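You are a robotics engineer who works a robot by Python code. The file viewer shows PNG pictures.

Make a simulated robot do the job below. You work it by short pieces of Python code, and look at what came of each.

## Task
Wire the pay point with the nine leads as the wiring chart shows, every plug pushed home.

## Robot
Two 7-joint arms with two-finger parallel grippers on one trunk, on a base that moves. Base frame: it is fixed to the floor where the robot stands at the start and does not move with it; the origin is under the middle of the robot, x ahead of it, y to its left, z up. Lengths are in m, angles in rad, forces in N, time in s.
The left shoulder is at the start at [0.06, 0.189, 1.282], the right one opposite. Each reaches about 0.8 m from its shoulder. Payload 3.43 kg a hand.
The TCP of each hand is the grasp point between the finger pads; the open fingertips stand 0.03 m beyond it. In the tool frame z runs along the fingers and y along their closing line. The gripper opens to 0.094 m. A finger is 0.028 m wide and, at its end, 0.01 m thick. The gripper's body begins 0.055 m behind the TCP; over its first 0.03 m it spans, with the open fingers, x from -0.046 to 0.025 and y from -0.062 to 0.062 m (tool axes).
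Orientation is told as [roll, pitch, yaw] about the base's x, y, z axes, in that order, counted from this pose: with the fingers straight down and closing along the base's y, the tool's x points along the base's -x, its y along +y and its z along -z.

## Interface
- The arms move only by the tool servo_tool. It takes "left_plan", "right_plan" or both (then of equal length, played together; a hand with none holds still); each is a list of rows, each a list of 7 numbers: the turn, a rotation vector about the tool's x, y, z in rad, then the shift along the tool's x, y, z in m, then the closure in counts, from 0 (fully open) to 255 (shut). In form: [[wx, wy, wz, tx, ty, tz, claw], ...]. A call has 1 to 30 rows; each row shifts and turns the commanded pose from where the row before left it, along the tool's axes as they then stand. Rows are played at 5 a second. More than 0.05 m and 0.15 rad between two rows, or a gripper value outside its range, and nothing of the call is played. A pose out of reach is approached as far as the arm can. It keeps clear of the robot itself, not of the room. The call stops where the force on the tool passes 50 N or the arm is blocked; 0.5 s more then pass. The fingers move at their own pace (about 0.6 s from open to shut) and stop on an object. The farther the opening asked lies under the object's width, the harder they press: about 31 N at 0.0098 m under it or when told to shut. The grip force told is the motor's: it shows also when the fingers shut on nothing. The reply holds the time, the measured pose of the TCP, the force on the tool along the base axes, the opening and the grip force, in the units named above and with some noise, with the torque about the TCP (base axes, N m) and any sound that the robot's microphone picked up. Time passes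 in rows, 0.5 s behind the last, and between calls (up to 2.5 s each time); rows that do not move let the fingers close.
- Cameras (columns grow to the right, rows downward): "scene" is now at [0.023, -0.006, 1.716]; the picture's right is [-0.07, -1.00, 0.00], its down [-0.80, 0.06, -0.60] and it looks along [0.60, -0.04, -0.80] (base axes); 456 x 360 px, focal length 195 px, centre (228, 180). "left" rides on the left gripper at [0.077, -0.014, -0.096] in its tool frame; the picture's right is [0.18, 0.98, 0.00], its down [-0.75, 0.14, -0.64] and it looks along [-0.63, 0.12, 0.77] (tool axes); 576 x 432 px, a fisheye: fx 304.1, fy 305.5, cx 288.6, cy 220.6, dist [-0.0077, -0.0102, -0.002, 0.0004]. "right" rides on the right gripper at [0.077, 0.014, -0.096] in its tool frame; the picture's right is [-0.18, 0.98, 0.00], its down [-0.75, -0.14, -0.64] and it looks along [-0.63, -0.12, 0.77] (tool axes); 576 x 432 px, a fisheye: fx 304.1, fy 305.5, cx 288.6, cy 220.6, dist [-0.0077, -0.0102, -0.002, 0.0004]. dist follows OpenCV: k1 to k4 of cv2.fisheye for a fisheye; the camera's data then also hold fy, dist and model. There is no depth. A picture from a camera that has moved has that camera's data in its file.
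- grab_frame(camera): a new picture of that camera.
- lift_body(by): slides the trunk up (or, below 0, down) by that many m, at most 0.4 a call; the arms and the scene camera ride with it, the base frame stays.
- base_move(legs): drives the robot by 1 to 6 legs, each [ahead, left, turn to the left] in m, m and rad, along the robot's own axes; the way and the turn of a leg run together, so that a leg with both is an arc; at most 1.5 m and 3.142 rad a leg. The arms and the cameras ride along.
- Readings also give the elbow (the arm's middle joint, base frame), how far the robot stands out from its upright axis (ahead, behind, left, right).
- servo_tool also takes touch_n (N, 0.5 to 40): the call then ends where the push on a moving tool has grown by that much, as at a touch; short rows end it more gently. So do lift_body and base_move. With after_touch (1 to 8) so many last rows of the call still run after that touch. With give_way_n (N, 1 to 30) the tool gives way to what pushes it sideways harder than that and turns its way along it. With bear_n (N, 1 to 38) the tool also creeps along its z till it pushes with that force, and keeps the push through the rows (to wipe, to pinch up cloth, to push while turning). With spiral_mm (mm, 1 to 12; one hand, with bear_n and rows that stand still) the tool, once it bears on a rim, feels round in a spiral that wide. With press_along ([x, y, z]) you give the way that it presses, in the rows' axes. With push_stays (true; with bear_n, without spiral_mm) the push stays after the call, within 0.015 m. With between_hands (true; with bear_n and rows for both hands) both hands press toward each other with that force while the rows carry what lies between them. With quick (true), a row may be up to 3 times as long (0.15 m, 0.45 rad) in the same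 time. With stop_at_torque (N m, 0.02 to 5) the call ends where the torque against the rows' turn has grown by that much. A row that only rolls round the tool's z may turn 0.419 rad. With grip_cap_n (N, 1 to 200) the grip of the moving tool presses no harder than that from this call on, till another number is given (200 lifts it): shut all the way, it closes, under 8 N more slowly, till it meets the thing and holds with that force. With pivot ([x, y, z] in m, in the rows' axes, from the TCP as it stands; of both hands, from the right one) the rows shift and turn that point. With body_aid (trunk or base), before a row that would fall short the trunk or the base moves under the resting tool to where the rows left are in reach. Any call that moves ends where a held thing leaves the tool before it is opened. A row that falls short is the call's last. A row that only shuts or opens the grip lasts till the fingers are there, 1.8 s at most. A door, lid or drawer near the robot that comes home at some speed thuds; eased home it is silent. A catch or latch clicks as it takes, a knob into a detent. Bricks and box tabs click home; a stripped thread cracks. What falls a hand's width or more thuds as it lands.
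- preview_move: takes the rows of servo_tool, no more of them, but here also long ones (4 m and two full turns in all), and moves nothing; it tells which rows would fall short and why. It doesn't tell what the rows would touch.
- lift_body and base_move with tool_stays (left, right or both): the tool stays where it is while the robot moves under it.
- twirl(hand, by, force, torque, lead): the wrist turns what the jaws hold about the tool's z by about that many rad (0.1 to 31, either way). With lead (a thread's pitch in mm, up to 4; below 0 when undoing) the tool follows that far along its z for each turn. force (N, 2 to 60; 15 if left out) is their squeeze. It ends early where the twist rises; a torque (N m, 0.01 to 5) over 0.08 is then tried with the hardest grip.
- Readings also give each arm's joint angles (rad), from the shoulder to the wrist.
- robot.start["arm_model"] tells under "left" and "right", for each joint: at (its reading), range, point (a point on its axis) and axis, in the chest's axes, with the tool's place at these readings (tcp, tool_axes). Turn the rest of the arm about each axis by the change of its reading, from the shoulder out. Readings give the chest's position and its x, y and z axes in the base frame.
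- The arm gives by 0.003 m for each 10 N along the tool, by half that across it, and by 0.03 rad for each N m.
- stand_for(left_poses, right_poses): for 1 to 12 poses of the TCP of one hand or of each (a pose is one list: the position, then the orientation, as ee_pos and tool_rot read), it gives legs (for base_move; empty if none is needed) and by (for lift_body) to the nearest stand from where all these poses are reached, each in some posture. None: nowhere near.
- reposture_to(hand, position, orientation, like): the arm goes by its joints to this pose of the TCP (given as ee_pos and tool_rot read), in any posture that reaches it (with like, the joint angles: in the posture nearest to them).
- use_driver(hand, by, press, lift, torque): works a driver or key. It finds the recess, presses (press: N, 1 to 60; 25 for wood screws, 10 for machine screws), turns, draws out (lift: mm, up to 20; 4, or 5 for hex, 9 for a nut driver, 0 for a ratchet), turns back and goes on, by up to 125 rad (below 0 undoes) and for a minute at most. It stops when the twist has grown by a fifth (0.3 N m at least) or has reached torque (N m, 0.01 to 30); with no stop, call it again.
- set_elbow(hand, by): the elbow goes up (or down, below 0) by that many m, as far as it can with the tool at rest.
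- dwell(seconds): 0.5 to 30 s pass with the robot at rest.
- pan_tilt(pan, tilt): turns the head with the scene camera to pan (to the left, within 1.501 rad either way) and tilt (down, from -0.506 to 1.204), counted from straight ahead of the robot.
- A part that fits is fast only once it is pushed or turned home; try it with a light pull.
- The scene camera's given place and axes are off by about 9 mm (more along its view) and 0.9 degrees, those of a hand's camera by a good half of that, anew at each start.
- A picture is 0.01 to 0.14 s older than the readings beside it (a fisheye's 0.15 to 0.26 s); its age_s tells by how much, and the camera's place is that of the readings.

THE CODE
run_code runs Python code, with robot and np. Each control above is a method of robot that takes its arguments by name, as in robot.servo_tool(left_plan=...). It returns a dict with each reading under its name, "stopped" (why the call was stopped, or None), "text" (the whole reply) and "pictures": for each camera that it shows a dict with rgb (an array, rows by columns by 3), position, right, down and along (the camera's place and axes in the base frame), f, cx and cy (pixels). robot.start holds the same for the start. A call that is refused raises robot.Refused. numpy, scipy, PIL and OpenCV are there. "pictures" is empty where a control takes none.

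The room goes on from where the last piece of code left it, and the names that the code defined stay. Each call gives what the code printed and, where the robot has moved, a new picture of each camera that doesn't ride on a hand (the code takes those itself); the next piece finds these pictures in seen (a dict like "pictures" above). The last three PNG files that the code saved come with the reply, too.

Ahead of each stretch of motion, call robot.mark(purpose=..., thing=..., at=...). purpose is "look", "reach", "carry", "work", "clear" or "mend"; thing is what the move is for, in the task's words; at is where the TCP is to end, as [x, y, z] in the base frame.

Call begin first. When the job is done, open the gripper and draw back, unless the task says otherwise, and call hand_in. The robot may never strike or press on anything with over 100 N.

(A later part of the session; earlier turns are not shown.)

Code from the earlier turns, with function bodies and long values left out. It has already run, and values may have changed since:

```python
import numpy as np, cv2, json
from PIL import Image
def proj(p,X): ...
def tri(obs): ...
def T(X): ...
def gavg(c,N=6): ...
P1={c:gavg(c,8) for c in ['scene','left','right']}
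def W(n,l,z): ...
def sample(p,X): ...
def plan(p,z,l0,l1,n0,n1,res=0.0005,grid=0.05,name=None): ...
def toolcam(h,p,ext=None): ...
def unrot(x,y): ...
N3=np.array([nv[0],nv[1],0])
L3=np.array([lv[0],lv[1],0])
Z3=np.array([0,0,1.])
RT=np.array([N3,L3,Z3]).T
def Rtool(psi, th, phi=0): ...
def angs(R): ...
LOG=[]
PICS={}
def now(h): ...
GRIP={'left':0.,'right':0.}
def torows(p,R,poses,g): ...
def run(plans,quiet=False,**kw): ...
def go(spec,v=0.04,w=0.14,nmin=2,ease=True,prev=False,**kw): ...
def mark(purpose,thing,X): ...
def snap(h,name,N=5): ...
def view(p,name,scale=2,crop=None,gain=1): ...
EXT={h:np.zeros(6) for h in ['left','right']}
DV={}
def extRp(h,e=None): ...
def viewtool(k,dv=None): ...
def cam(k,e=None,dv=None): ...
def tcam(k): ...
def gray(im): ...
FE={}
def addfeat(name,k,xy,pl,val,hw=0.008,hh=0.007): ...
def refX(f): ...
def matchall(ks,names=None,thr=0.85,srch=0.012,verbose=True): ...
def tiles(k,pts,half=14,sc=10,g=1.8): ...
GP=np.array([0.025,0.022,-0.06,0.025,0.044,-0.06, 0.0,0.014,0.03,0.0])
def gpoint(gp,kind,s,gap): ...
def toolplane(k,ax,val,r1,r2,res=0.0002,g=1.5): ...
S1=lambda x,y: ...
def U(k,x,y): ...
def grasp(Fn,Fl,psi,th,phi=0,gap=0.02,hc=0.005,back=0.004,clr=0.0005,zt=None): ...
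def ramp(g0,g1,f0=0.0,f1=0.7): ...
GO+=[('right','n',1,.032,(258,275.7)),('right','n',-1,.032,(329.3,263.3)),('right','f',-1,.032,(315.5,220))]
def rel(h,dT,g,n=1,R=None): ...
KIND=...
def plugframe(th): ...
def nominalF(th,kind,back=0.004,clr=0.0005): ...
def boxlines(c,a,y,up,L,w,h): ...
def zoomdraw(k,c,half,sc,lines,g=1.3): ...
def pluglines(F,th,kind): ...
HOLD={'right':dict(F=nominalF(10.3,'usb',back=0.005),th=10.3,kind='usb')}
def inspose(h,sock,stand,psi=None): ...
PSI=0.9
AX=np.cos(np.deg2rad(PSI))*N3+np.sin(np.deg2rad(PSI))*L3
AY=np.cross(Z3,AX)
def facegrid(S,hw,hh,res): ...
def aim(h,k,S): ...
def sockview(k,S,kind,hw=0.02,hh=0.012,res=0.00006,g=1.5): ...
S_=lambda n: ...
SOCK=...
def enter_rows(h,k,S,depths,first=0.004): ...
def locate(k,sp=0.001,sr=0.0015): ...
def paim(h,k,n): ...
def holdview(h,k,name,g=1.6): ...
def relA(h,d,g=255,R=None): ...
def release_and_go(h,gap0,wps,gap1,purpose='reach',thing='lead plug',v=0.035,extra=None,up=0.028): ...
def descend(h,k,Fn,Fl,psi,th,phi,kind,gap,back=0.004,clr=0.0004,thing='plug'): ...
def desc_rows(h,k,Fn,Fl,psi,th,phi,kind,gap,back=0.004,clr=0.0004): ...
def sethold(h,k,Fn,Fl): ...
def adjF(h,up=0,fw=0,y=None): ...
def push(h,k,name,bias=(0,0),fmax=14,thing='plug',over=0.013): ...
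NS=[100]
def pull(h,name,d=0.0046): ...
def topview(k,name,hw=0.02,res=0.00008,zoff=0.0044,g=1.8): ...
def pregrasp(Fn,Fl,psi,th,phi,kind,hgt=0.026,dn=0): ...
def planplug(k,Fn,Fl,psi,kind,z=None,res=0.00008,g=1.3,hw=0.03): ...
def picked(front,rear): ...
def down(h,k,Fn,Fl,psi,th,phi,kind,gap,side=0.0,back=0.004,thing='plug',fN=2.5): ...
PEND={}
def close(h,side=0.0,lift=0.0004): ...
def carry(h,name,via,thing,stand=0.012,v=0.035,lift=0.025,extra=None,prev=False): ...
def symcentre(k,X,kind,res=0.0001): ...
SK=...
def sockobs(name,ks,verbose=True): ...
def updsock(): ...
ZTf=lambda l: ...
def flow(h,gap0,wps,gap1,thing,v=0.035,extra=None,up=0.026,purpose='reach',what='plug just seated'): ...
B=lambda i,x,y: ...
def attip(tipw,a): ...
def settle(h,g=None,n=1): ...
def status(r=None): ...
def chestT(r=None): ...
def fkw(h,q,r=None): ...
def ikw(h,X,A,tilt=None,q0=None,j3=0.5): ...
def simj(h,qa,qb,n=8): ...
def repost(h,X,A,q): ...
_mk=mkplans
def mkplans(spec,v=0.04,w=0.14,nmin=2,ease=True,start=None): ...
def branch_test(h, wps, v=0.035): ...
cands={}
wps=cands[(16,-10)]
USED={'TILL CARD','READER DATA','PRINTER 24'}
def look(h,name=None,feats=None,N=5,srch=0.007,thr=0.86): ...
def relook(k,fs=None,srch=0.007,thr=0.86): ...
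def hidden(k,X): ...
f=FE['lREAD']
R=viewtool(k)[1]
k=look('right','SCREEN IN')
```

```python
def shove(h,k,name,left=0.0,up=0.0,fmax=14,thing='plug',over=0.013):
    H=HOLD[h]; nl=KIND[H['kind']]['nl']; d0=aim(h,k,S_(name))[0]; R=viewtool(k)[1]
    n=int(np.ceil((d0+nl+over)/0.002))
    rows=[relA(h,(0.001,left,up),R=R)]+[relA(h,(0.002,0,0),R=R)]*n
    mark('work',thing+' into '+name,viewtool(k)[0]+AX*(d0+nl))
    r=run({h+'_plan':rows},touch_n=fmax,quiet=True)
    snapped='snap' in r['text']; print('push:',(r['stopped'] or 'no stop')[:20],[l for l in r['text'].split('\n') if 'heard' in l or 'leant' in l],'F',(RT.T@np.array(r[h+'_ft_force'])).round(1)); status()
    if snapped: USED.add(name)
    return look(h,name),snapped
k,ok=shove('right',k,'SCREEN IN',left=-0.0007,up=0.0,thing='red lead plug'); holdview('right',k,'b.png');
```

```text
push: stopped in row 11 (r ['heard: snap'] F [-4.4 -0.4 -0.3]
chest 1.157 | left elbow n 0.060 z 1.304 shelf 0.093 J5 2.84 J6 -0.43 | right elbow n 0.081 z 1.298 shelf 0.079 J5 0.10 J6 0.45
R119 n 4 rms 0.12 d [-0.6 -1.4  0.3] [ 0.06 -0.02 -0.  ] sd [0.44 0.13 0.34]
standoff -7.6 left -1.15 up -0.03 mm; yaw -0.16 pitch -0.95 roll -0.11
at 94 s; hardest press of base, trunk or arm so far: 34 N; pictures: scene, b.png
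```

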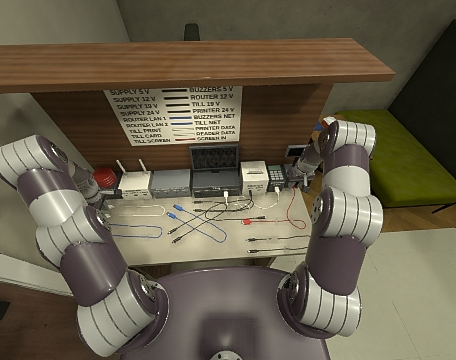

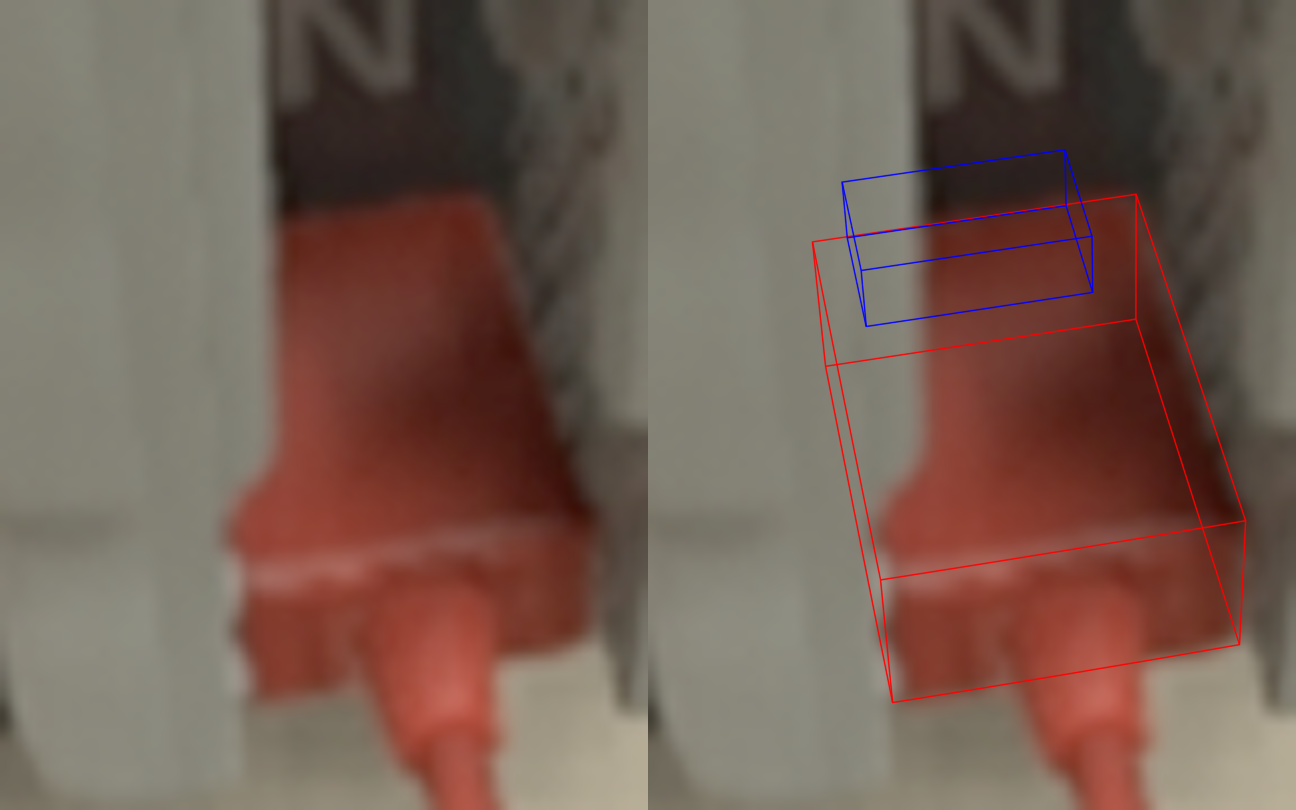

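```python
k=pull('right','SCREEN IN',d=0.004); status()
plan(cam('R112'),0.8255,-0.14,-0.32,0.08,0.22,res=0.0002,grid=0.01,name='a.png')
ps=gavg('scene',6); plan(ps,0.823,0.48,-0.48,-0.02,0.32,res=0.00075,name='b.png');
```

```text
pull: F [ 3.9 -0.4 -4.4] gap 0.0187 None []
R120 n 4 rms 0.1 d [-0.2 -1.6  0.2] [ 0.05 -0.01 -0.  ] sd [0.43 0.12 0.33]
standoff -7.3 left -1.35 up 0.31 mm; yaw -0.22 pitch 0.10 roll -0.34
chest 1.157 | left elbow n 0.057 z 1.306 shelf 0.095 J5 2.84 J6 -0.43 | right elbow n 0.083 z 1.305 shelf 0.073 J5 0.12 J6 0.41
at 95 s; hardest press of base, trunk or arm so far: 34 N; pictures: scene, a.png, b.png
```

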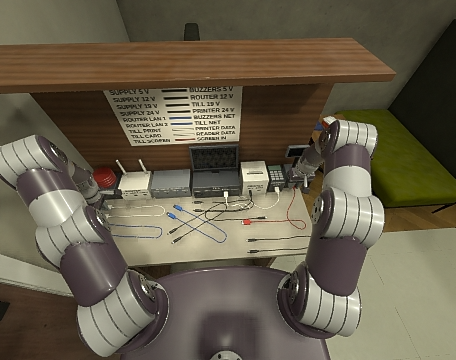

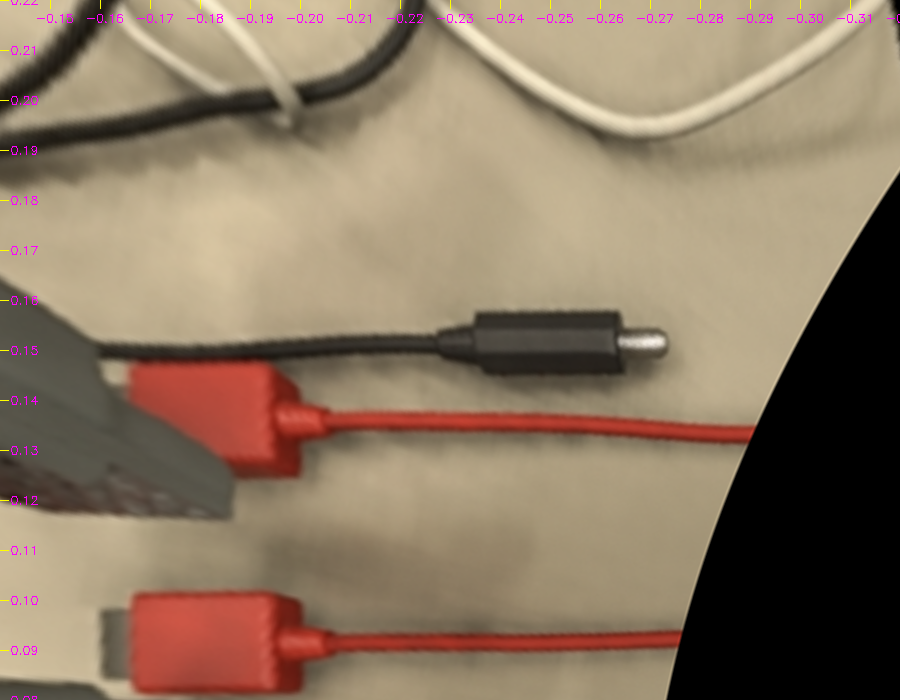

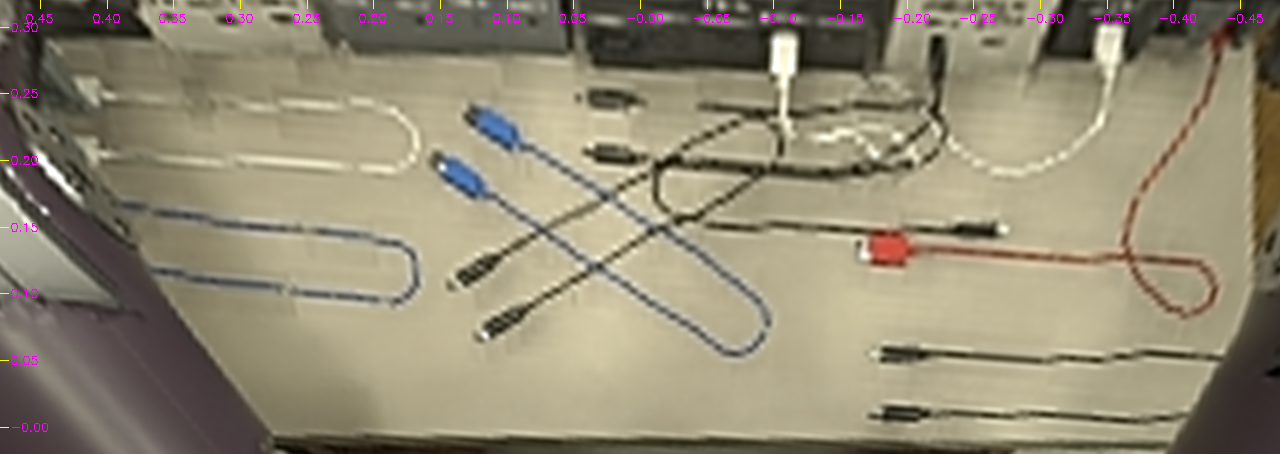

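```python
ZT=ZTf(-0.25)
X,A=pregrasp(0.1515,-0.264,-90.3,8,0,'dc',dn=0.003)
flow('right',0.028,[(W(0.235,-0.385,0.925),(-35,9,0)),(W(0.17,-0.27,0.912),(-84,8,0)),(X,A)],0.02,'black lead, second plug',what='red lead plug'); status()
k=look('right'); view(PICS[k],'a.png',2,gain=1.2)
Image.fromarray(planplug(k,0.1515,-0.264,-90.3,'dc',z=ZT+0.0055)).save('b.png')
```

```text
opened: gap 0.0281 F [-0.5, -0.3, 0.9] None
right pos [ 0.1521 -0.2386  0.8808] ang [-90.2   8.1  -0.2] F [-0.5  0.7  0. ] gap 0.0198 grip 0.1 q [-0.168, 0.421, 0.738, 1.703, -0.44, 0.332, 2.155]
t 99.5 stopped None ["right joints allow a turn about the tool's z of: [0.873, -5.411]", 'hardest press of base, trunk or arm so far: 34 N', 'stops so far: 1']
chest z 1.1576
chest 1.158 | left elbow n 0.057 z 1.306 shelf 0.095 J5 2.84 J6 -0.43 | right elbow n 0.042 z 1.334 shelf 0.099 J5 -0.44 J6 0.33
R121 n 8 rms 0.17 d [ 0.6 -2.5  3. ] [-0.03 -0.01  0.16] sd [0.21 0.27 0.29]
at 100 s; hardest press of base, trunk or arm so far: 34 N; pictures: scene, a.png, b.png
```

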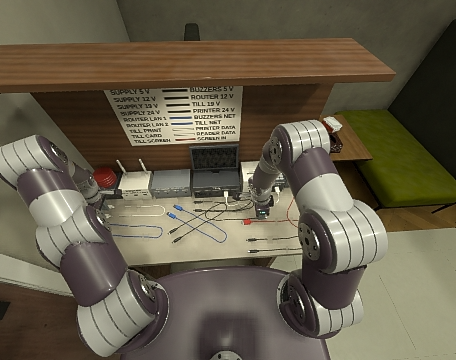

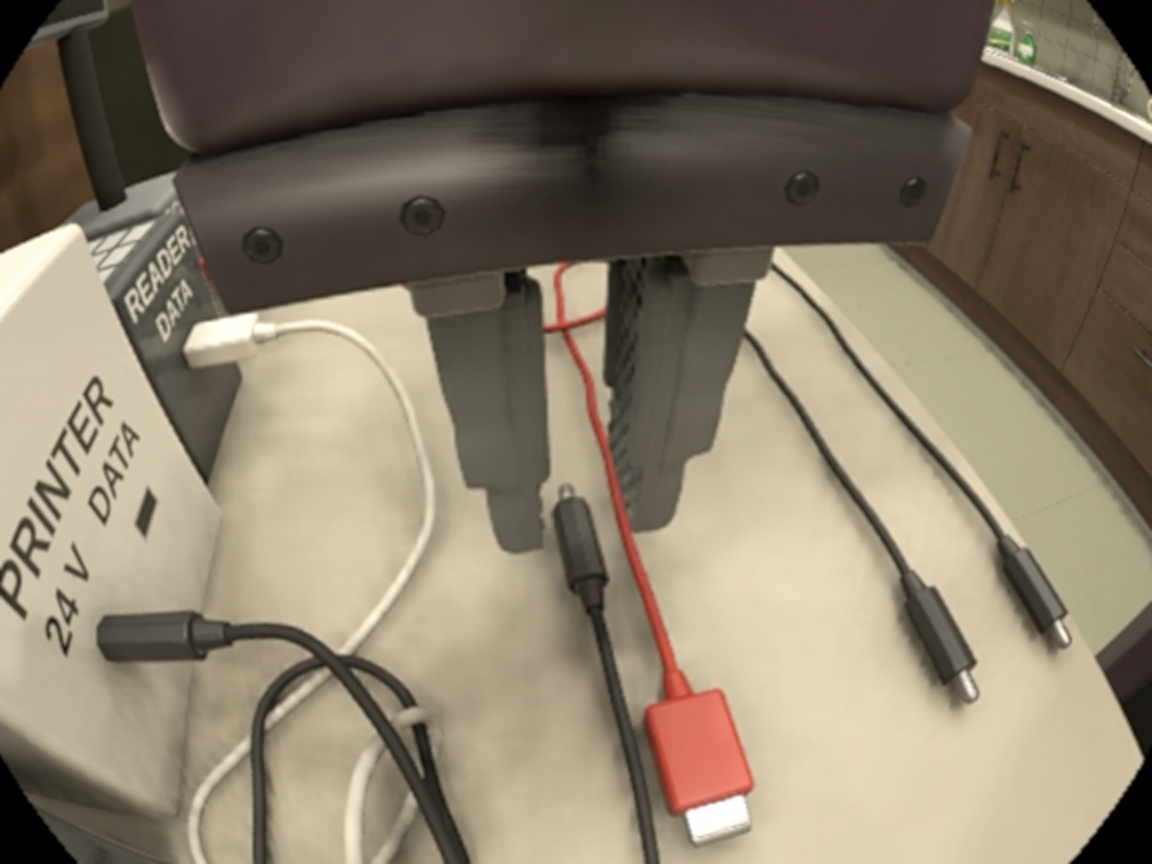

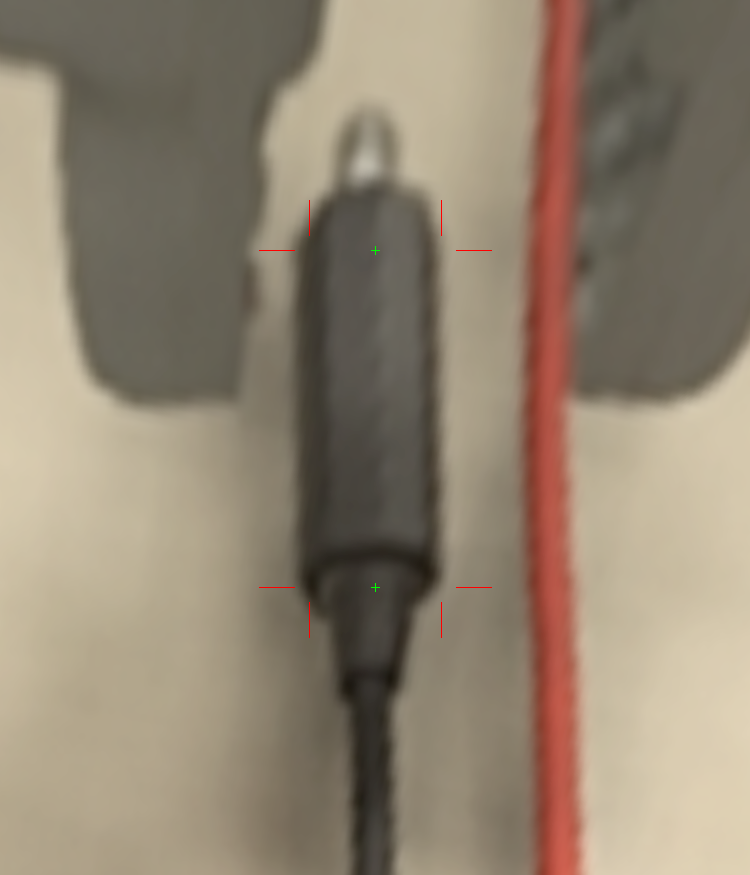

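```python
Fn,Fl,psi=picked((367,238),(372,575))
k=down('right',k,Fn,Fl,psi,8,0,'dc',0.02,side=0.0042,thing='black lead, second plug',fN=3); status(); view(PICS[k],'a.png',4,(170,150,420,340),gain=1.3)
```

```text
F [ 0.1521 -0.265   0.8254] psi -89.4 len 0.027
down: stopped in row 4 (right hand): reading-target [-1.6  4.7  2. ] F [0.2, 0.1, 1.0] q [-0.161, 0.49, 0.773, 1.641, -0.469, 0.288, 2.173]
R122 n 6 rms 0.05 d [-0.6  0.3 -1.6] [0.02 0.01 0.  ] sd [0.21 0.39 0.28]
seen-target [-2.   4.   2.4] tips over counter 2.5 mm ang [-89.6   7.4  -0.1]
chest 1.157 | left elbow n 0.056 z 1.305 shelf 0.096 J5 2.84 J6 -0.43 | right elbow n 0.054 z 1.315 shelf 0.094 J5 -0.47 J6 0.29
at 101 s; hardest press of base, trunk or arm so far: 34 N; pictures: scene, a.png
```

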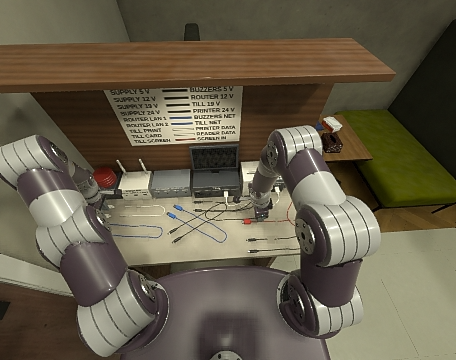

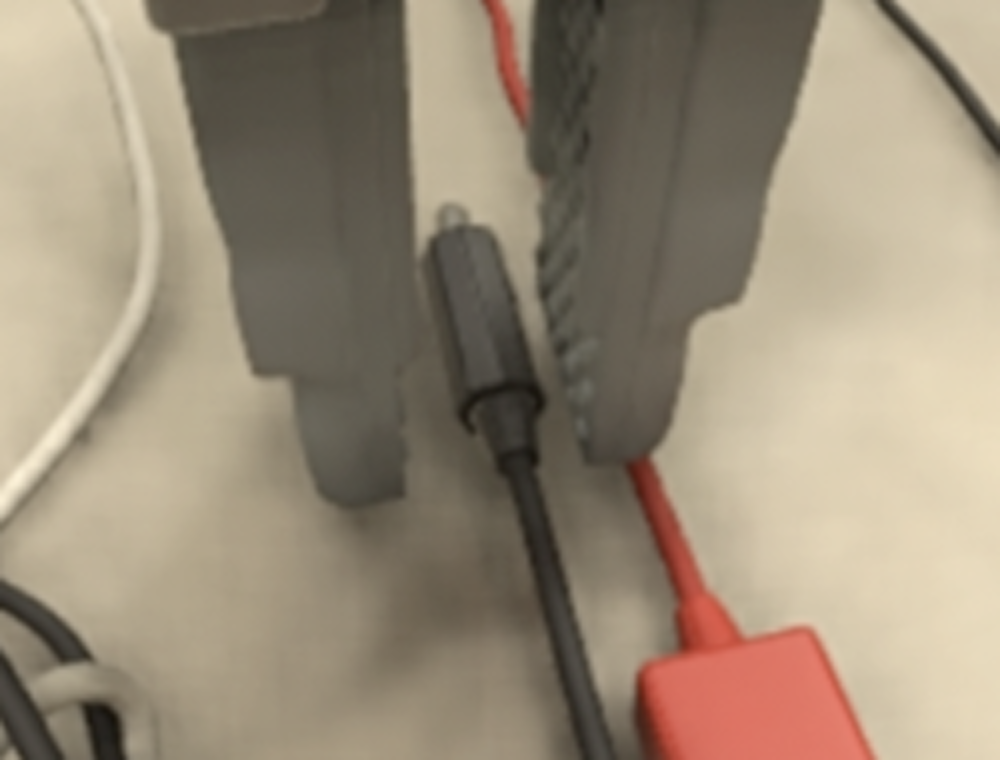

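```python
def close(h,side=None,lift=0.0003,fw=None):
    P=PEND[h]; p,R=viewtool(P['k']); K=KIND[P['kind']]
    a=np.cos(np.deg2rad(P['psi']))*N3+np.sin(np.deg2rad(P['psi']))*L3; y=np.cross(Z3,a)
    e=p-(P['G']-R[:,1]*P['side'])
    if side is None: side=-(e@y)*0.6 if abs(e@y)>0.0015 else 0
    if fw is None: fw=-(e@a)*0.75 if abs(e@a)>0.0015 else 0
    d=R.T@(y*side+Z3*lift+a*fw); rows=[[0,0,0,float(d[0]),float(d[1]),float(d[2]),GRIP[h] if abs(fw)>0.001 else 255.],[0,0,0,0,0,0,255.]]
    r=run({h+'_plan':rows},quiet=True)
    print('fw %.1f side %.1f'%(fw*1e3,side*1e3),'gap',r[h+'_finger_gap'],'grip',r[h+'_grasp_force'],'F',r[h+'_ft_force'],r['stopped'])
    k=look(h); p,R=viewtool(k); th=float(angs(R)[1])
    F=R.T@(W(P['Fn'],P['Fl'],ZT+K['h']/2)-p); Fn_=nominalF(th,P['kind'],back=P['back'],clr=lift); aa,up=plugframe(th)
    print('vision-nominal: fw %.1f up %.1f side %.1f'%((F-Fn_)@aa*1e3,(F-Fn_)@up*1e3,F[1]*1e3)); F[1]=0
    HOLD[h]=dict(F=F,th=th,kind=P['kind'],Fnom=Fn_)
    holdview(h,k,'b.png',g=1.4); return k
k=close('right')
```

```text
fw 3.0 side -1.3 gap 0.0102 grip 31.1 F [0.0, 0.3, -0.3] None
R123 n 6 rms 0.06 d [0.3 1.6 0.6] [-0.01 -0.02 -0.  ] sd [0.22 0.38 0.28]
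vision-nominal: fw 1.6 up -3.1 side -0.3
at 102 s; hardest press of base, trunk or arm so far: 34 N; pictures: scene, b.png
```

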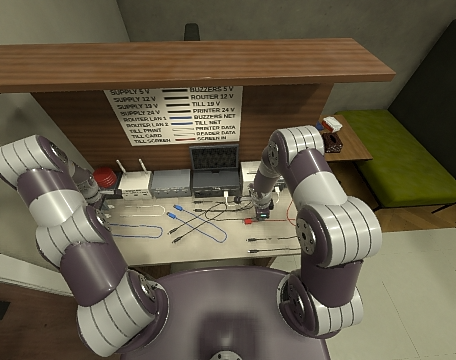

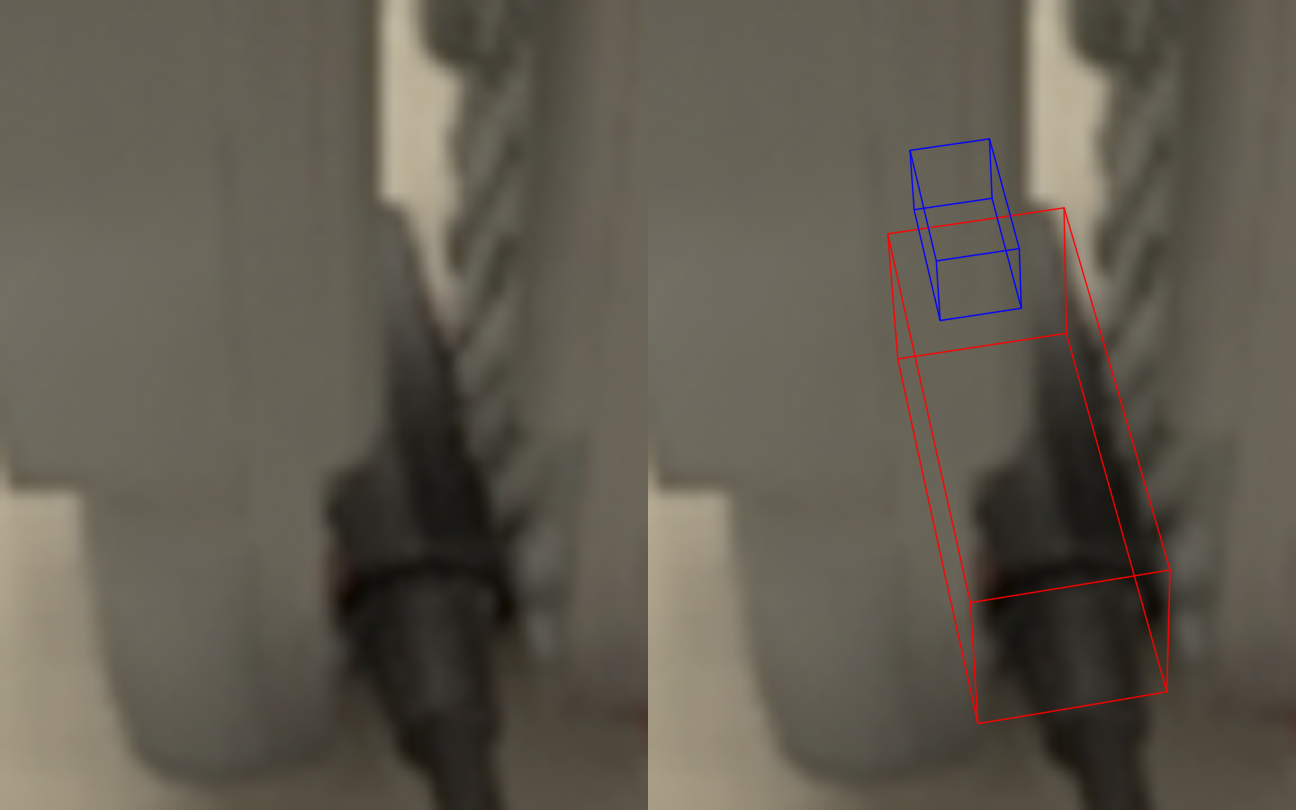

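```python
adjF('right',up=0.0009)
NSTILL=[2]
def mkplans(spec,v=0.04,w=0.14,nmin=2,ease=True,start=None):
    out=_mk(spec,v,w,nmin,ease,start)
    for k in out: out[k]=out[k]+[[0,0,0,0,0,0,out[k][-1][6]]]*NSTILL[0]
    return out
def carry(h,name,via,thing,stand=0.010,v=0.035,lift=0.025,extra=None,prev=False,test=True):
    X,A=inspose(h,SOCK[name],stand); p,R=now(h); a=angs(R)
    wps=[(p+Z3*lift+(via[0][0]-p)*np.array([.12,.12,0]),(a[0]+0.06*(via[0][1][0]-a[0]),a[1],a[2]))]+via+[(X-AX*0.018,A)]
    pl=_mk({h:(wps+[(X-AX*0.009,A)],255)},v); rows=pl[h+'_plan']; R=Rtool(*A)
    rows=rows+[relA(h,(0.005,0,0),R=R),relA(h,(0.003,0,0),R=R),relA(h,(0.001,0,0),R=R)]
    ex=[relA(h,(0.03,0,0),R=R)]
    if test:
        Xe=X+AX*0.03; ex+=torows(Xe,R,[(Xe,Rtool(A[0],A[1],7)),(Xe,Rtool(A[0],A[1],-7))],[255]*2)
    if len(rows)+len(ex)>30: ex=ex[:30-len(rows)]
    pv=robot.preview_move(**{h+'_plan':rows+ex})['text']
    if 'every row is in reach' not in pv: print('PREVIEW',len(rows),pv); return None
    if prev: print('ok',len(rows)); return None
    rows=(rows+settle(h,255,2))[:30]
    mark('carry',thing+' to '+name,X)
    r=run({h+'_plan':rows}); status()
    k=look(h,name); view(PICS[k],'a.png',2,gain=1.3); holdview(h,k,'b.png',g=1.5)
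    Image.fromarray(sockview(k,S_(name),SK[name])).save('c.png')
    return k
k=carry('right','SUPPLY 24',[(W(0.155,-0.13,0.905),(-55,8,0)),(W(0.175,0.04,0.90),(-10,8,0))],'black lead, second plug')
if k:
    robot.dwell(seconds=0.5); k=look('right','SUPPLY 24')
```

```text
right pos [0.231  0.0756 0.8916] ang [ 0.9  7.5 -0.2] F [-0.1 -1.  -0.5] gap 0.0102 grip 31.2 q [-0.733, 0.981, 0.278, 1.098, -0.138, 0.691, 0.815]
t 106.0 stopped None ["right joints allow a turn about the tool's z of: [2.094, -3.84]", 'hardest press of base, trunk or arm so far: 34 N', 'stops so far: 1']
chest 1.158 | left elbow n 0.058 z 1.306 shelf 0.094 J5 2.84 J6 -0.43 | right elbow n 0.040 z 1.262 shelf 0.133 J5 -0.14 J6 0.69
R124 n 18 rms 0.28 d [-0.5 -2.2  0.5] [-0.01  0.01  0.04] sd [0.1  0.13 0.11]
standoff 10.3 left 1.71 up -0.66 mm; yaw 0.08 pitch -0.09 roll -0.17
R125 n 18 rms 0.29 d [-0.5 -2.2  0.5] [-0.01  0.02  0.03] sd [0.1  0.13 0.11]
standoff 10.3 left 1.65 up -0.66 mm; yaw 0.07 pitch -0.10 roll -0.18
at 107 s; hardest press of base, trunk or arm so far: 34 N; pictures: scene, a.png, b.png, c.png
```

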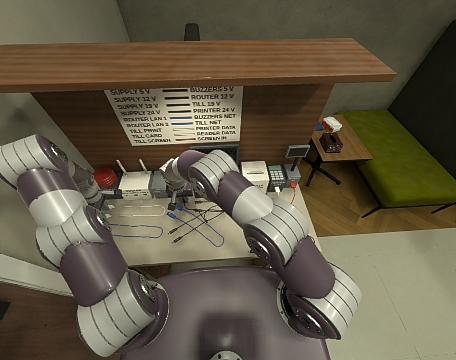

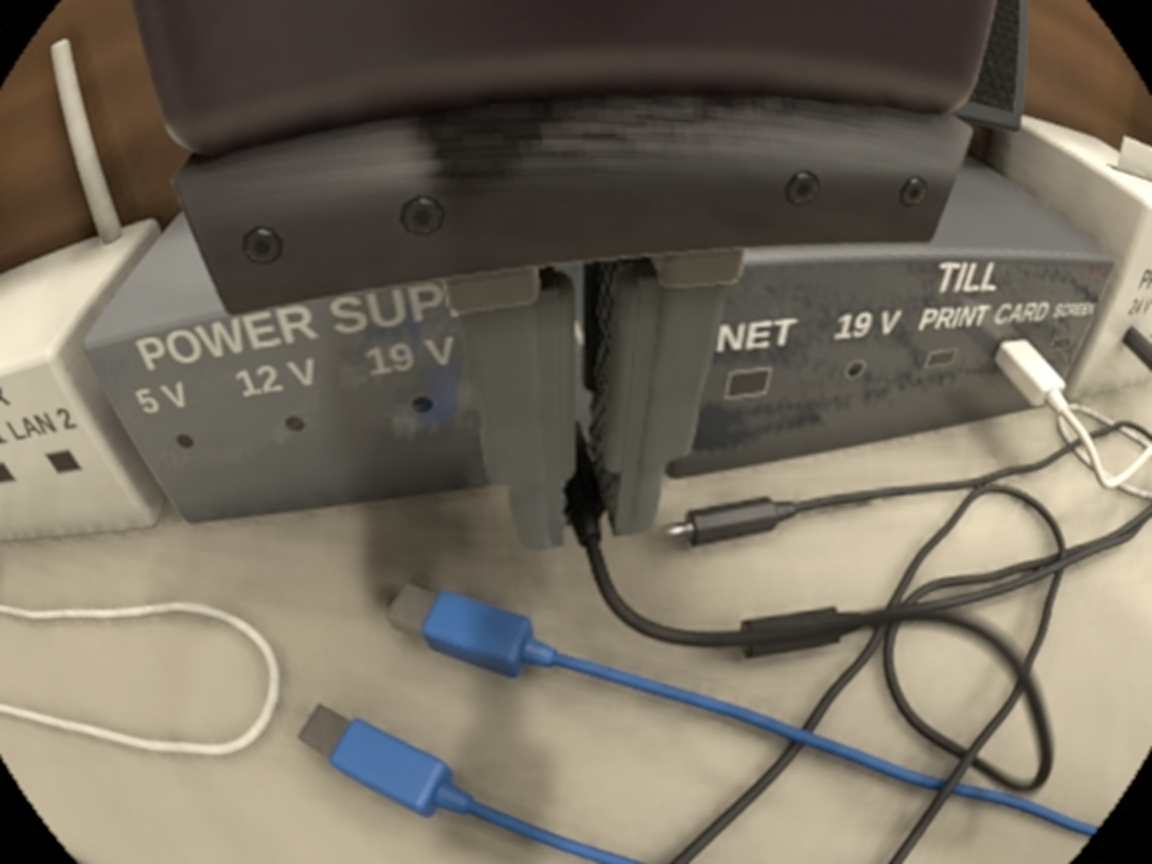

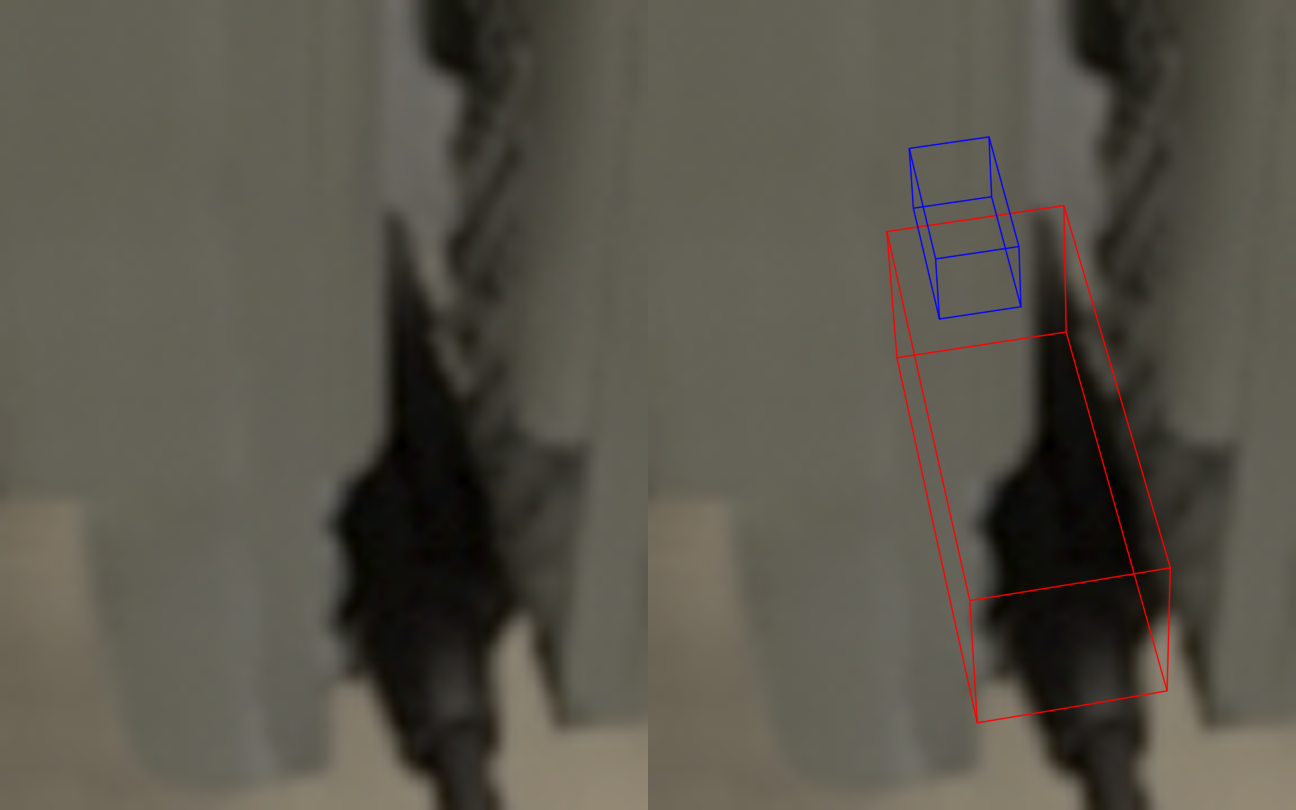

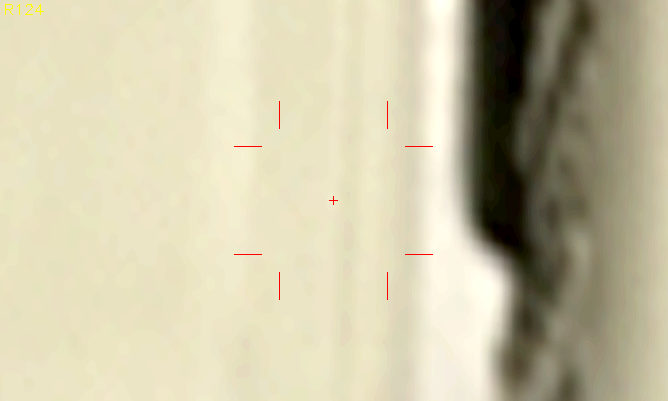

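```python
def BA(sp=0.0015,sr=0.002,verbose=False,skip=()):
    global GP
    for n,f in FE.items():
        for k in skip: 
            if k!=f['ref']: f['obs'].pop(k,None)
    fs=[n for n,f in FE.items() if len(f['obs'])>=2]
    vs=sorted({k for n in fs for k in FE[n]['obs']})
    x0=np.r_[EXT['left'],EXT['right'],GP,np.concatenate([DV.get(k,np.zeros(6)) for k in vs]),np.concatenate([FE[n]['X'] for n in fs])]
    iv=22; jf=iv+6*len(vs)
    byv={k:([i for i,n in enumerate(fs) if k in FE[n]['obs']],np.array([FE[n]['obs'][k] for n in fs if k in FE[n]['obs']])) for k in vs}
    labels=[(k,fs[i]) for k in vs for i in byv[k][0]]
    def res(x):
        E={'left':x[:6],'right':x[6:12]}; gp=x[12:22]; Xs=x[jf:].reshape(-1,3); out=[]
        for j,k in enumerate(vs):
            c=cam(k,E[PICS[k]['cam']],x[iv+6*j:iv+6*j+6]); out.append(((proj(c,Xs[byv[k][0]])-byv[k][1])/0.2).ravel())
        tc={h:toolcam(h,P1[h],extRp(h,E[h])) for h in E}
        for h,kind,s,gap,xy in GO: out.append((proj(tc[h],gpoint(gp,kind,s,gap))-np.array(unrot(*xy)))/0.6)
        for h in E: out.append(E[h]/np.array([.01]*3+[.006]*3))
        out.append([(gp[6])/0.003,(gp[7]-.014)/0.002,(gp[8]-.03)/0.0005,gp[9]/0.0003])
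        out.append((x[iv:jf].reshape(-1,6)/np.array([sr]*3+[sp]*3)).ravel())
        return np.concatenate(out)
    nl=len(labels); x=x0.copy(); vi={k:j for j,k in enumerate(vs)}; fi={n:i for i,n in enumerate(fs)}
    rv=np.repeat([vi[k] for k,_ in labels],2); rf=np.repeat([fi[n] for _,n in labels],2); ar=np.arange(2*nl)
    for it in range(8):
        r0=res(x); J=np.zeros((len(r0),len(x))); ep=1e-6
        for c in range(22): xx=x.copy(); xx[c]+=ep; J[:,c]=(res(xx)-r0)/ep
        for c in range(6):
            xx=x.copy(); xx[iv+c:jf:6]+=ep; d=(res(xx)-r0)/ep; J[ar,iv+6*rv+c]=d[:2*nl]
            o=len(r0)-6*len(vs); J[o+c+6*np.arange(len(vs)),iv+c+6*np.arange(len(vs))]=1/([sr]*3+[sp]*3)[c]
        for c in range(3):
            xx=x.copy(); xx[jf+c::3]+=ep; d=(res(xx)-r0)/ep; J[ar,jf+3*rf+c]=d[:2*nl]
        w=np.ones(len(r0)); m=np.linalg.norm(r0[:2*nl].reshape(-1,2),axis=1); w[:2*nl]=np.repeat(1/(1+(m/2.5)**2),2)
        Hs=J.T@(J*w[:,None])+np.eye(len(x))*1e3; dx=-np.linalg.solve(Hs,J.T@(w*r0)); x=x+dx
        if np.abs(dx).max()<2e-5: break
    r0=res(x); e=r0[:2*nl].reshape(-1,2)*0.2
    EXT['left']=x[:6].copy();EXT['right']=x[6:12].copy();GP=x[12:22].copy()
    for j,k in enumerate(vs): DV[k]=x[iv+6*j:iv+6*j+6].copy()
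    for i,n in enumerate(fs): FE[n]['X']=x[jf+3*i:jf+3*i+3].copy()
    print('BA rms %.3f'%np.sqrt((e**2).mean()),'bad',[(labels[i],e[i].round(1).tolist()) for i in range(nl) if np.linalg.norm(e[i])>0.7])
    for h in EXT: print(h,np.rad2deg(EXT[h][:3]).round(2),(EXT[h][3:]*1000).round(1))
    updsock()
    if verbose:
        for n in SK: print(n,np.round(SOCK[n],4),len(FE[n]['obs']) if n in FE else 0)
k='R125'
for nm,xy,val,hw in [('lPOW',(200,345),.2738,.016),('lWER',(280,327),.2742,.012),('lSUP',(385,310),.2746,.014),('ls5',(160,398),.2736,.010),('ls12',(274,379),.2741,.014),('ls19',(408,356),.2747,.013),('lLAN2',(42,428),.2737,.016)]:
    addfeat(nm,k,xy,'f',val,hw,.0065)
for nm,kk,xy,val,hw in [('lr12','L3',(427,477),.2725,.014),('lLAN1','L3',(528,493),.273,.018),('lBUZ','L113',(985,350),.2813,.014),('lERS','L113',(1055,480),.2813,.018),('lb5','L113',(958,398),.2813,.010),('lbNET','L113',(1012,528),.2815,.014)]:
    addfeat(nm,kk,xy,'f',val,hw,.0065)
new=['lPOW','lWER','lSUP','ls5','ls12','ls19','lLAN2','lr12','lLAN1','lBUZ','lERS','lb5','lbNET']
matchall(['L1','L2','L3','R2','R3','R7','R125','L113'],new,thr=0.86,srch=0.006)
sockobs('BUZZERS NET',['L2','L113']); sockobs('BUZZERS 5',['L2','L3','L113'])
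for n in ['SUPPLY 19','SUPPLY 12','SUPPLY 5','ROUTER LAN2','TILL NET','TILL 19','TILL PRINT']: sockobs(n,['R125'])
addfeat('w1a','L113',(753,572),'t',.8305,.018,.011); addfeat('w1b','L113',(591,550),'t',.8305,.018,.011)
matchall(['L1','L2','L3'],['w1a','w1b'],thr=0.85,srch=0.006)
FE['s19']['fixed']=False; FE['s19']['obs']={'L3':FE['s19']['obs']['L3']}
Image.fromarray(tiles('L113',[(252,272),(267,222),(322,286)],16,g=1.3)).save('a.png')
BA(skip=['R124'],verbose=True); paim('right',k,'SUPPLY 24')
```

```text
lPOW []
lWER ['R2:0.91']
lSUP ['L3:0.87']
ls5 []
ls12 ['R2:0.95']
ls19 ['L2:0.91', 'L3:0.93', 'R2:0.91']
lLAN2 ['L2:0.97', 'L3:0.94']
lr12 ['L1:0.90', 'L2:0.96']
lLAN1 ['L1:0.91', 'L2:0.94']
lBUZ ['L3:0.95']
lERS ['L1:0.94', 'L2:0.95']
lb5 ['L1:0.89', 'L2:0.94', 'L3:0.97']
lbNET ['L1:0.87', 'L2:0.96']
BUZZERS NET ['L2(-0.8,1.3;0.85)', 'L113(0.4,1.2;0.94)']
BUZZERS 5 ['L2(0.0,0.0;0.86)', 'L3(0.0,-0.0;0.83)', 'L113(0.4,-0.2;0.90)']
SUPPLY 19 ['R125(-0.3,0.2;0.89)']
SUPPLY 12 ['R125(-0.4,0.0;0.91)']
SUPPLY 5 ['R125(-0.1,-0.1;0.99)']
ROUTER LAN2 ['R125(0.7,0.1;1.00)']
TILL NET ['R125(0.3,0.0;0.94)']
TILL 19 ['R125(0.8,-0.0;0.73)']
TILL PRINT ['R125(-0.2,0.1;0.86)']
w1a ['L1:0.87']
w1b []
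BA rms 0.064 bad []
left [-0.06  0.02 -0.36] [-5.2  2.4  9.6]
right [0.01 0.25 0.21] [ 3.6  2.4 -0.4]
TILL CARD [ 0.2682 -0.1024  0.8628] 1
TILL PRINT [ 0.2675 -0.0622  0.8623] 3
TILL 19 [ 0.2668 -0.0222  0.8626] 4
TILL NET [0.2664 0.0179 0.8626] 6
TILL SCREEN [ 0.2688 -0.1421  0.862 ] 3
READER DATA [ 0.2816 -0.3341  0.8615] 4
PRINTER DATA [ 0.2704 -0.2518  0.8616] 15
PRINTER 24 [ 0.2698 -0.2117  0.8617] 8
SCREEN IN [ 0.3023 -0.4106  0.8615] 6
SUPPLY 24 [0.2756 0.0748 0.8626] 5
SUPPLY 19 [0.2754 0.1146 0.8626] 4
SUPPLY 12 [0.2748 0.1547 0.8626] 3
SUPPLY 5 [0.2741 0.1946 0.8628] 3
ROUTER LAN2 [0.2734 0.2518 0.8627] 4
ROUTER LAN1 [0.2729 0.2919 0.8628] 3
ROUTER 12 [0.2724 0.3321 0.8628] 3
BUZZERS NET [0.281  0.3916 0.8638] 2
BUZZERS 5 [0.2813 0.4324 0.8627] 3
standoff 11.0 left 1.81 up -0.01 mm; yaw 0.01 pitch -0.12 roll -0.21
at 107 s; hardest press of base, trunk or arm so far: 34 N; pictures: a.png
```

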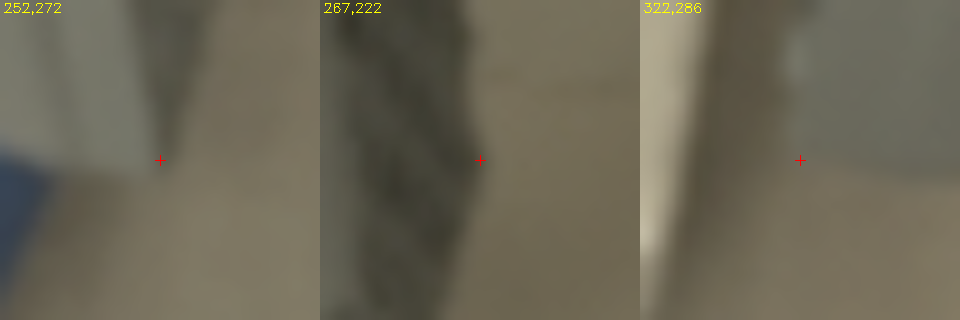

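```python
def near(h,k,name,stand=0.003,bias=(0,0),thing='plug'):
    H=HOLD[h]; p,R=viewtool(k); Rg=Rtool(PSI,H['th']); a,up=plugframe(H['th'])
    X0=S_(name)+AY*bias[0]+Z3*bias[1]-Rg@(H['F']+a*KIND[H['kind']]['nl']); d0=aim(h,k,S_(name))[0]
    poses=[(X0-AX*(stand+(d0-stand)*f),Rg) for f in (0.55,0.2,0.0)]
    mark('work',thing+' into '+name,X0+AX*KIND[H['kind']]['nl'])
    r=run({h+'_plan':torows(p,R,poses,[255]*3)+settle(h,255,2)},quiet=True)
    print('near: F',(RT.T@np.array(r.get(h+'_mean force',r[h+'_ft_force']))).round(1),r['stopped'])
    return look(h,name)
def insert(h,k,name,thing,bias=(0,0),tol=0.0016,dopull=True):
    k=near(h,k,name,bias=bias,thing=thing); x=aim(h,k,S_(name)); el,eu=x[1]-bias[0],x[2]-bias[1]
    if np.hypot(el,eu)>tol: print('not lined up'); holdview(h,k,'b.png'); return k,False
    k,ok=shove(h,k,name,left=-el*0.6,up=-eu*0.6,thing=thing); holdview(h,k,'b.png')
    if ok and dopull: k=pull(h,name,d=0.004)
    return k,ok
k,ok=insert('right',k,'SUPPLY 24','black lead, second plug')
view(PICS[k],'a.png',2,gain=1.3)
```

```text
near: F [-0.1 -0.3 -0. ] None
R126 n 22 rms 0.09 d [-1.  -0.6  1.5] [-0.04  0.04  0.04] sd [0.07 0.07 0.07]
standoff 2.8 left -0.70 up -0.11 mm; yaw -0.02 pitch -0.05 roll -0.24
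push: stopped in row 11 (r ['heard: snap'] F [-2.5 -0.3 -0.7]
chest 1.158 | left elbow n 0.058 z 1.305 shelf 0.095 J5 2.84 J6 -0.43 | right elbow n 0.054 z 1.250 shelf 0.130 J5 -0.11 J6 0.75
R127 n 22 rms 0.15 d [-0.3 -0.6  0.8] [ 0.01  0.04 -0.  ] sd [0.06 0.06 0.06]
standoff -10.2 left 0.10 up -0.84 mm; yaw 0.11 pitch -0.54 roll -0.02
pull: F [ 4.9 -0.1 -0.3] gap 0.0106 None []
R128 n 22 rms 0.17 d [-1.  -0.1 -0.3] [-0.04  0.07  0.03] sd [0.07 0.06 0.06]
standoff -10.2 left 0.12 up -0.74 mm; yaw 0.15 pitch 0.27 roll -0.11
at 112 s; hardest press of base, trunk or arm so far: 34 N; pictures: scene, b.png, a.png
```

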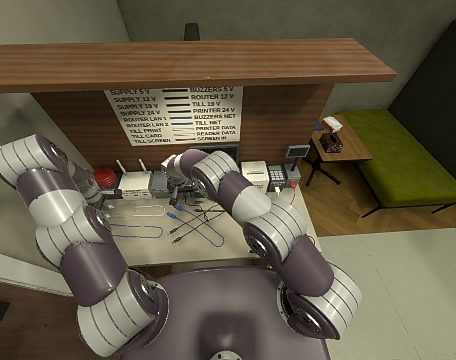

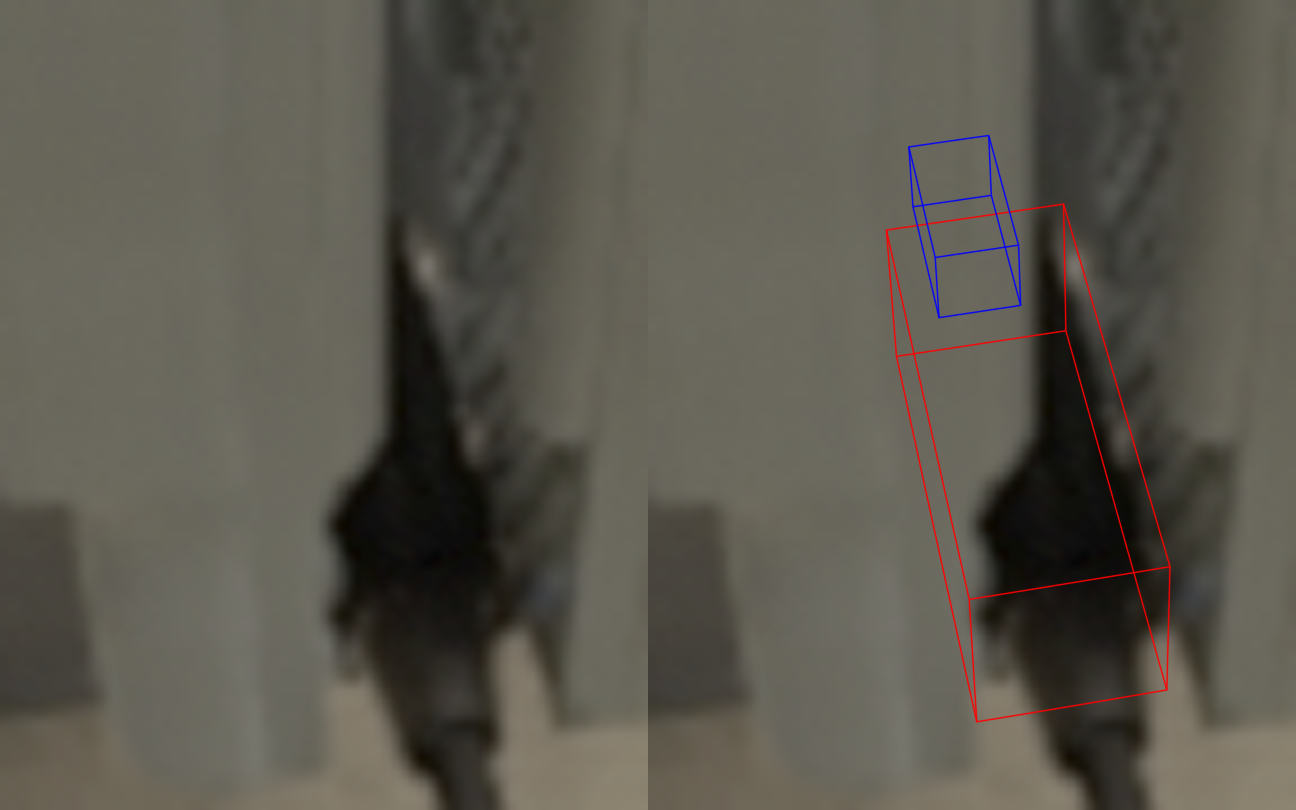

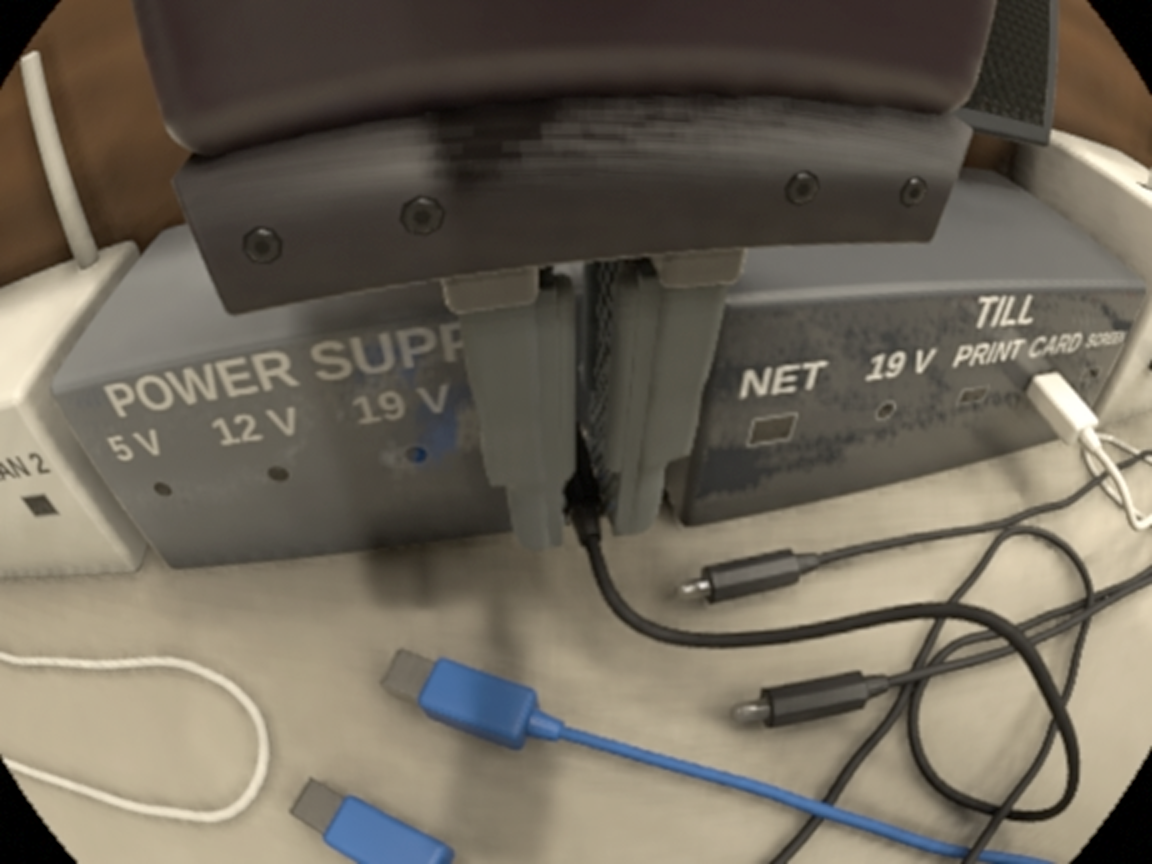

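```python
ZT=ZTf(-0.18)
Image.fromarray(planplug('R121',0.1355,-0.166,90,'hdmi')).save('c.png')
X,A=pregrasp(0.1355,-0.166,90,9,0,'hdmi')
flow('right',0.0195,[(W(0.20,0.0,0.925),(50,8,0)),(W(0.15,-0.16,0.912),(86,9,0)),(X,A)],0.029,'red lead, second plug',what='black lead plug'); status()
k=look('right'); view(PICS[k],'a.png',2,gain=1.2)
Image.fromarray(planplug(k,0.1355,-0.166,90,'hdmi')).save('b.png')
```

```text
opened: gap 0.0195 F [-1.6, -0.2, 0.0] None
right pos [ 0.1293 -0.1951  0.8795] ang [89.9  9.4  0.4] F [-0.1  0.8  0.1] gap 0.0292 grip 0.0 q [-0.122, 0.276, 0.941, 1.66, 0.586, 0.297, -2.016]
t 116.7 stopped None ["right joints allow a turn about the tool's z of: [5.76, -1.222]", 'hardest press of base, trunk or arm so far: 34 N', 'stops so far: 1']
chest z 1.1584
chest 1.158 | left elbow n 0.058 z 1.306 shelf 0.094 J5 2.84 J6 -0.43 | right elbow n 0.022 z 1.337 shelf 0.117 J5 0.59 J6 0.30
R129 n 4 rms 0.14 d [-1.  -1.   0.1] [ 0.05 -0.02 -0.02] sd [0.35 0.21 0.29]
at 117 s; hardest press of base, trunk or arm so far: 34 N; pictures: scene, c.png, a.png, b.png
```

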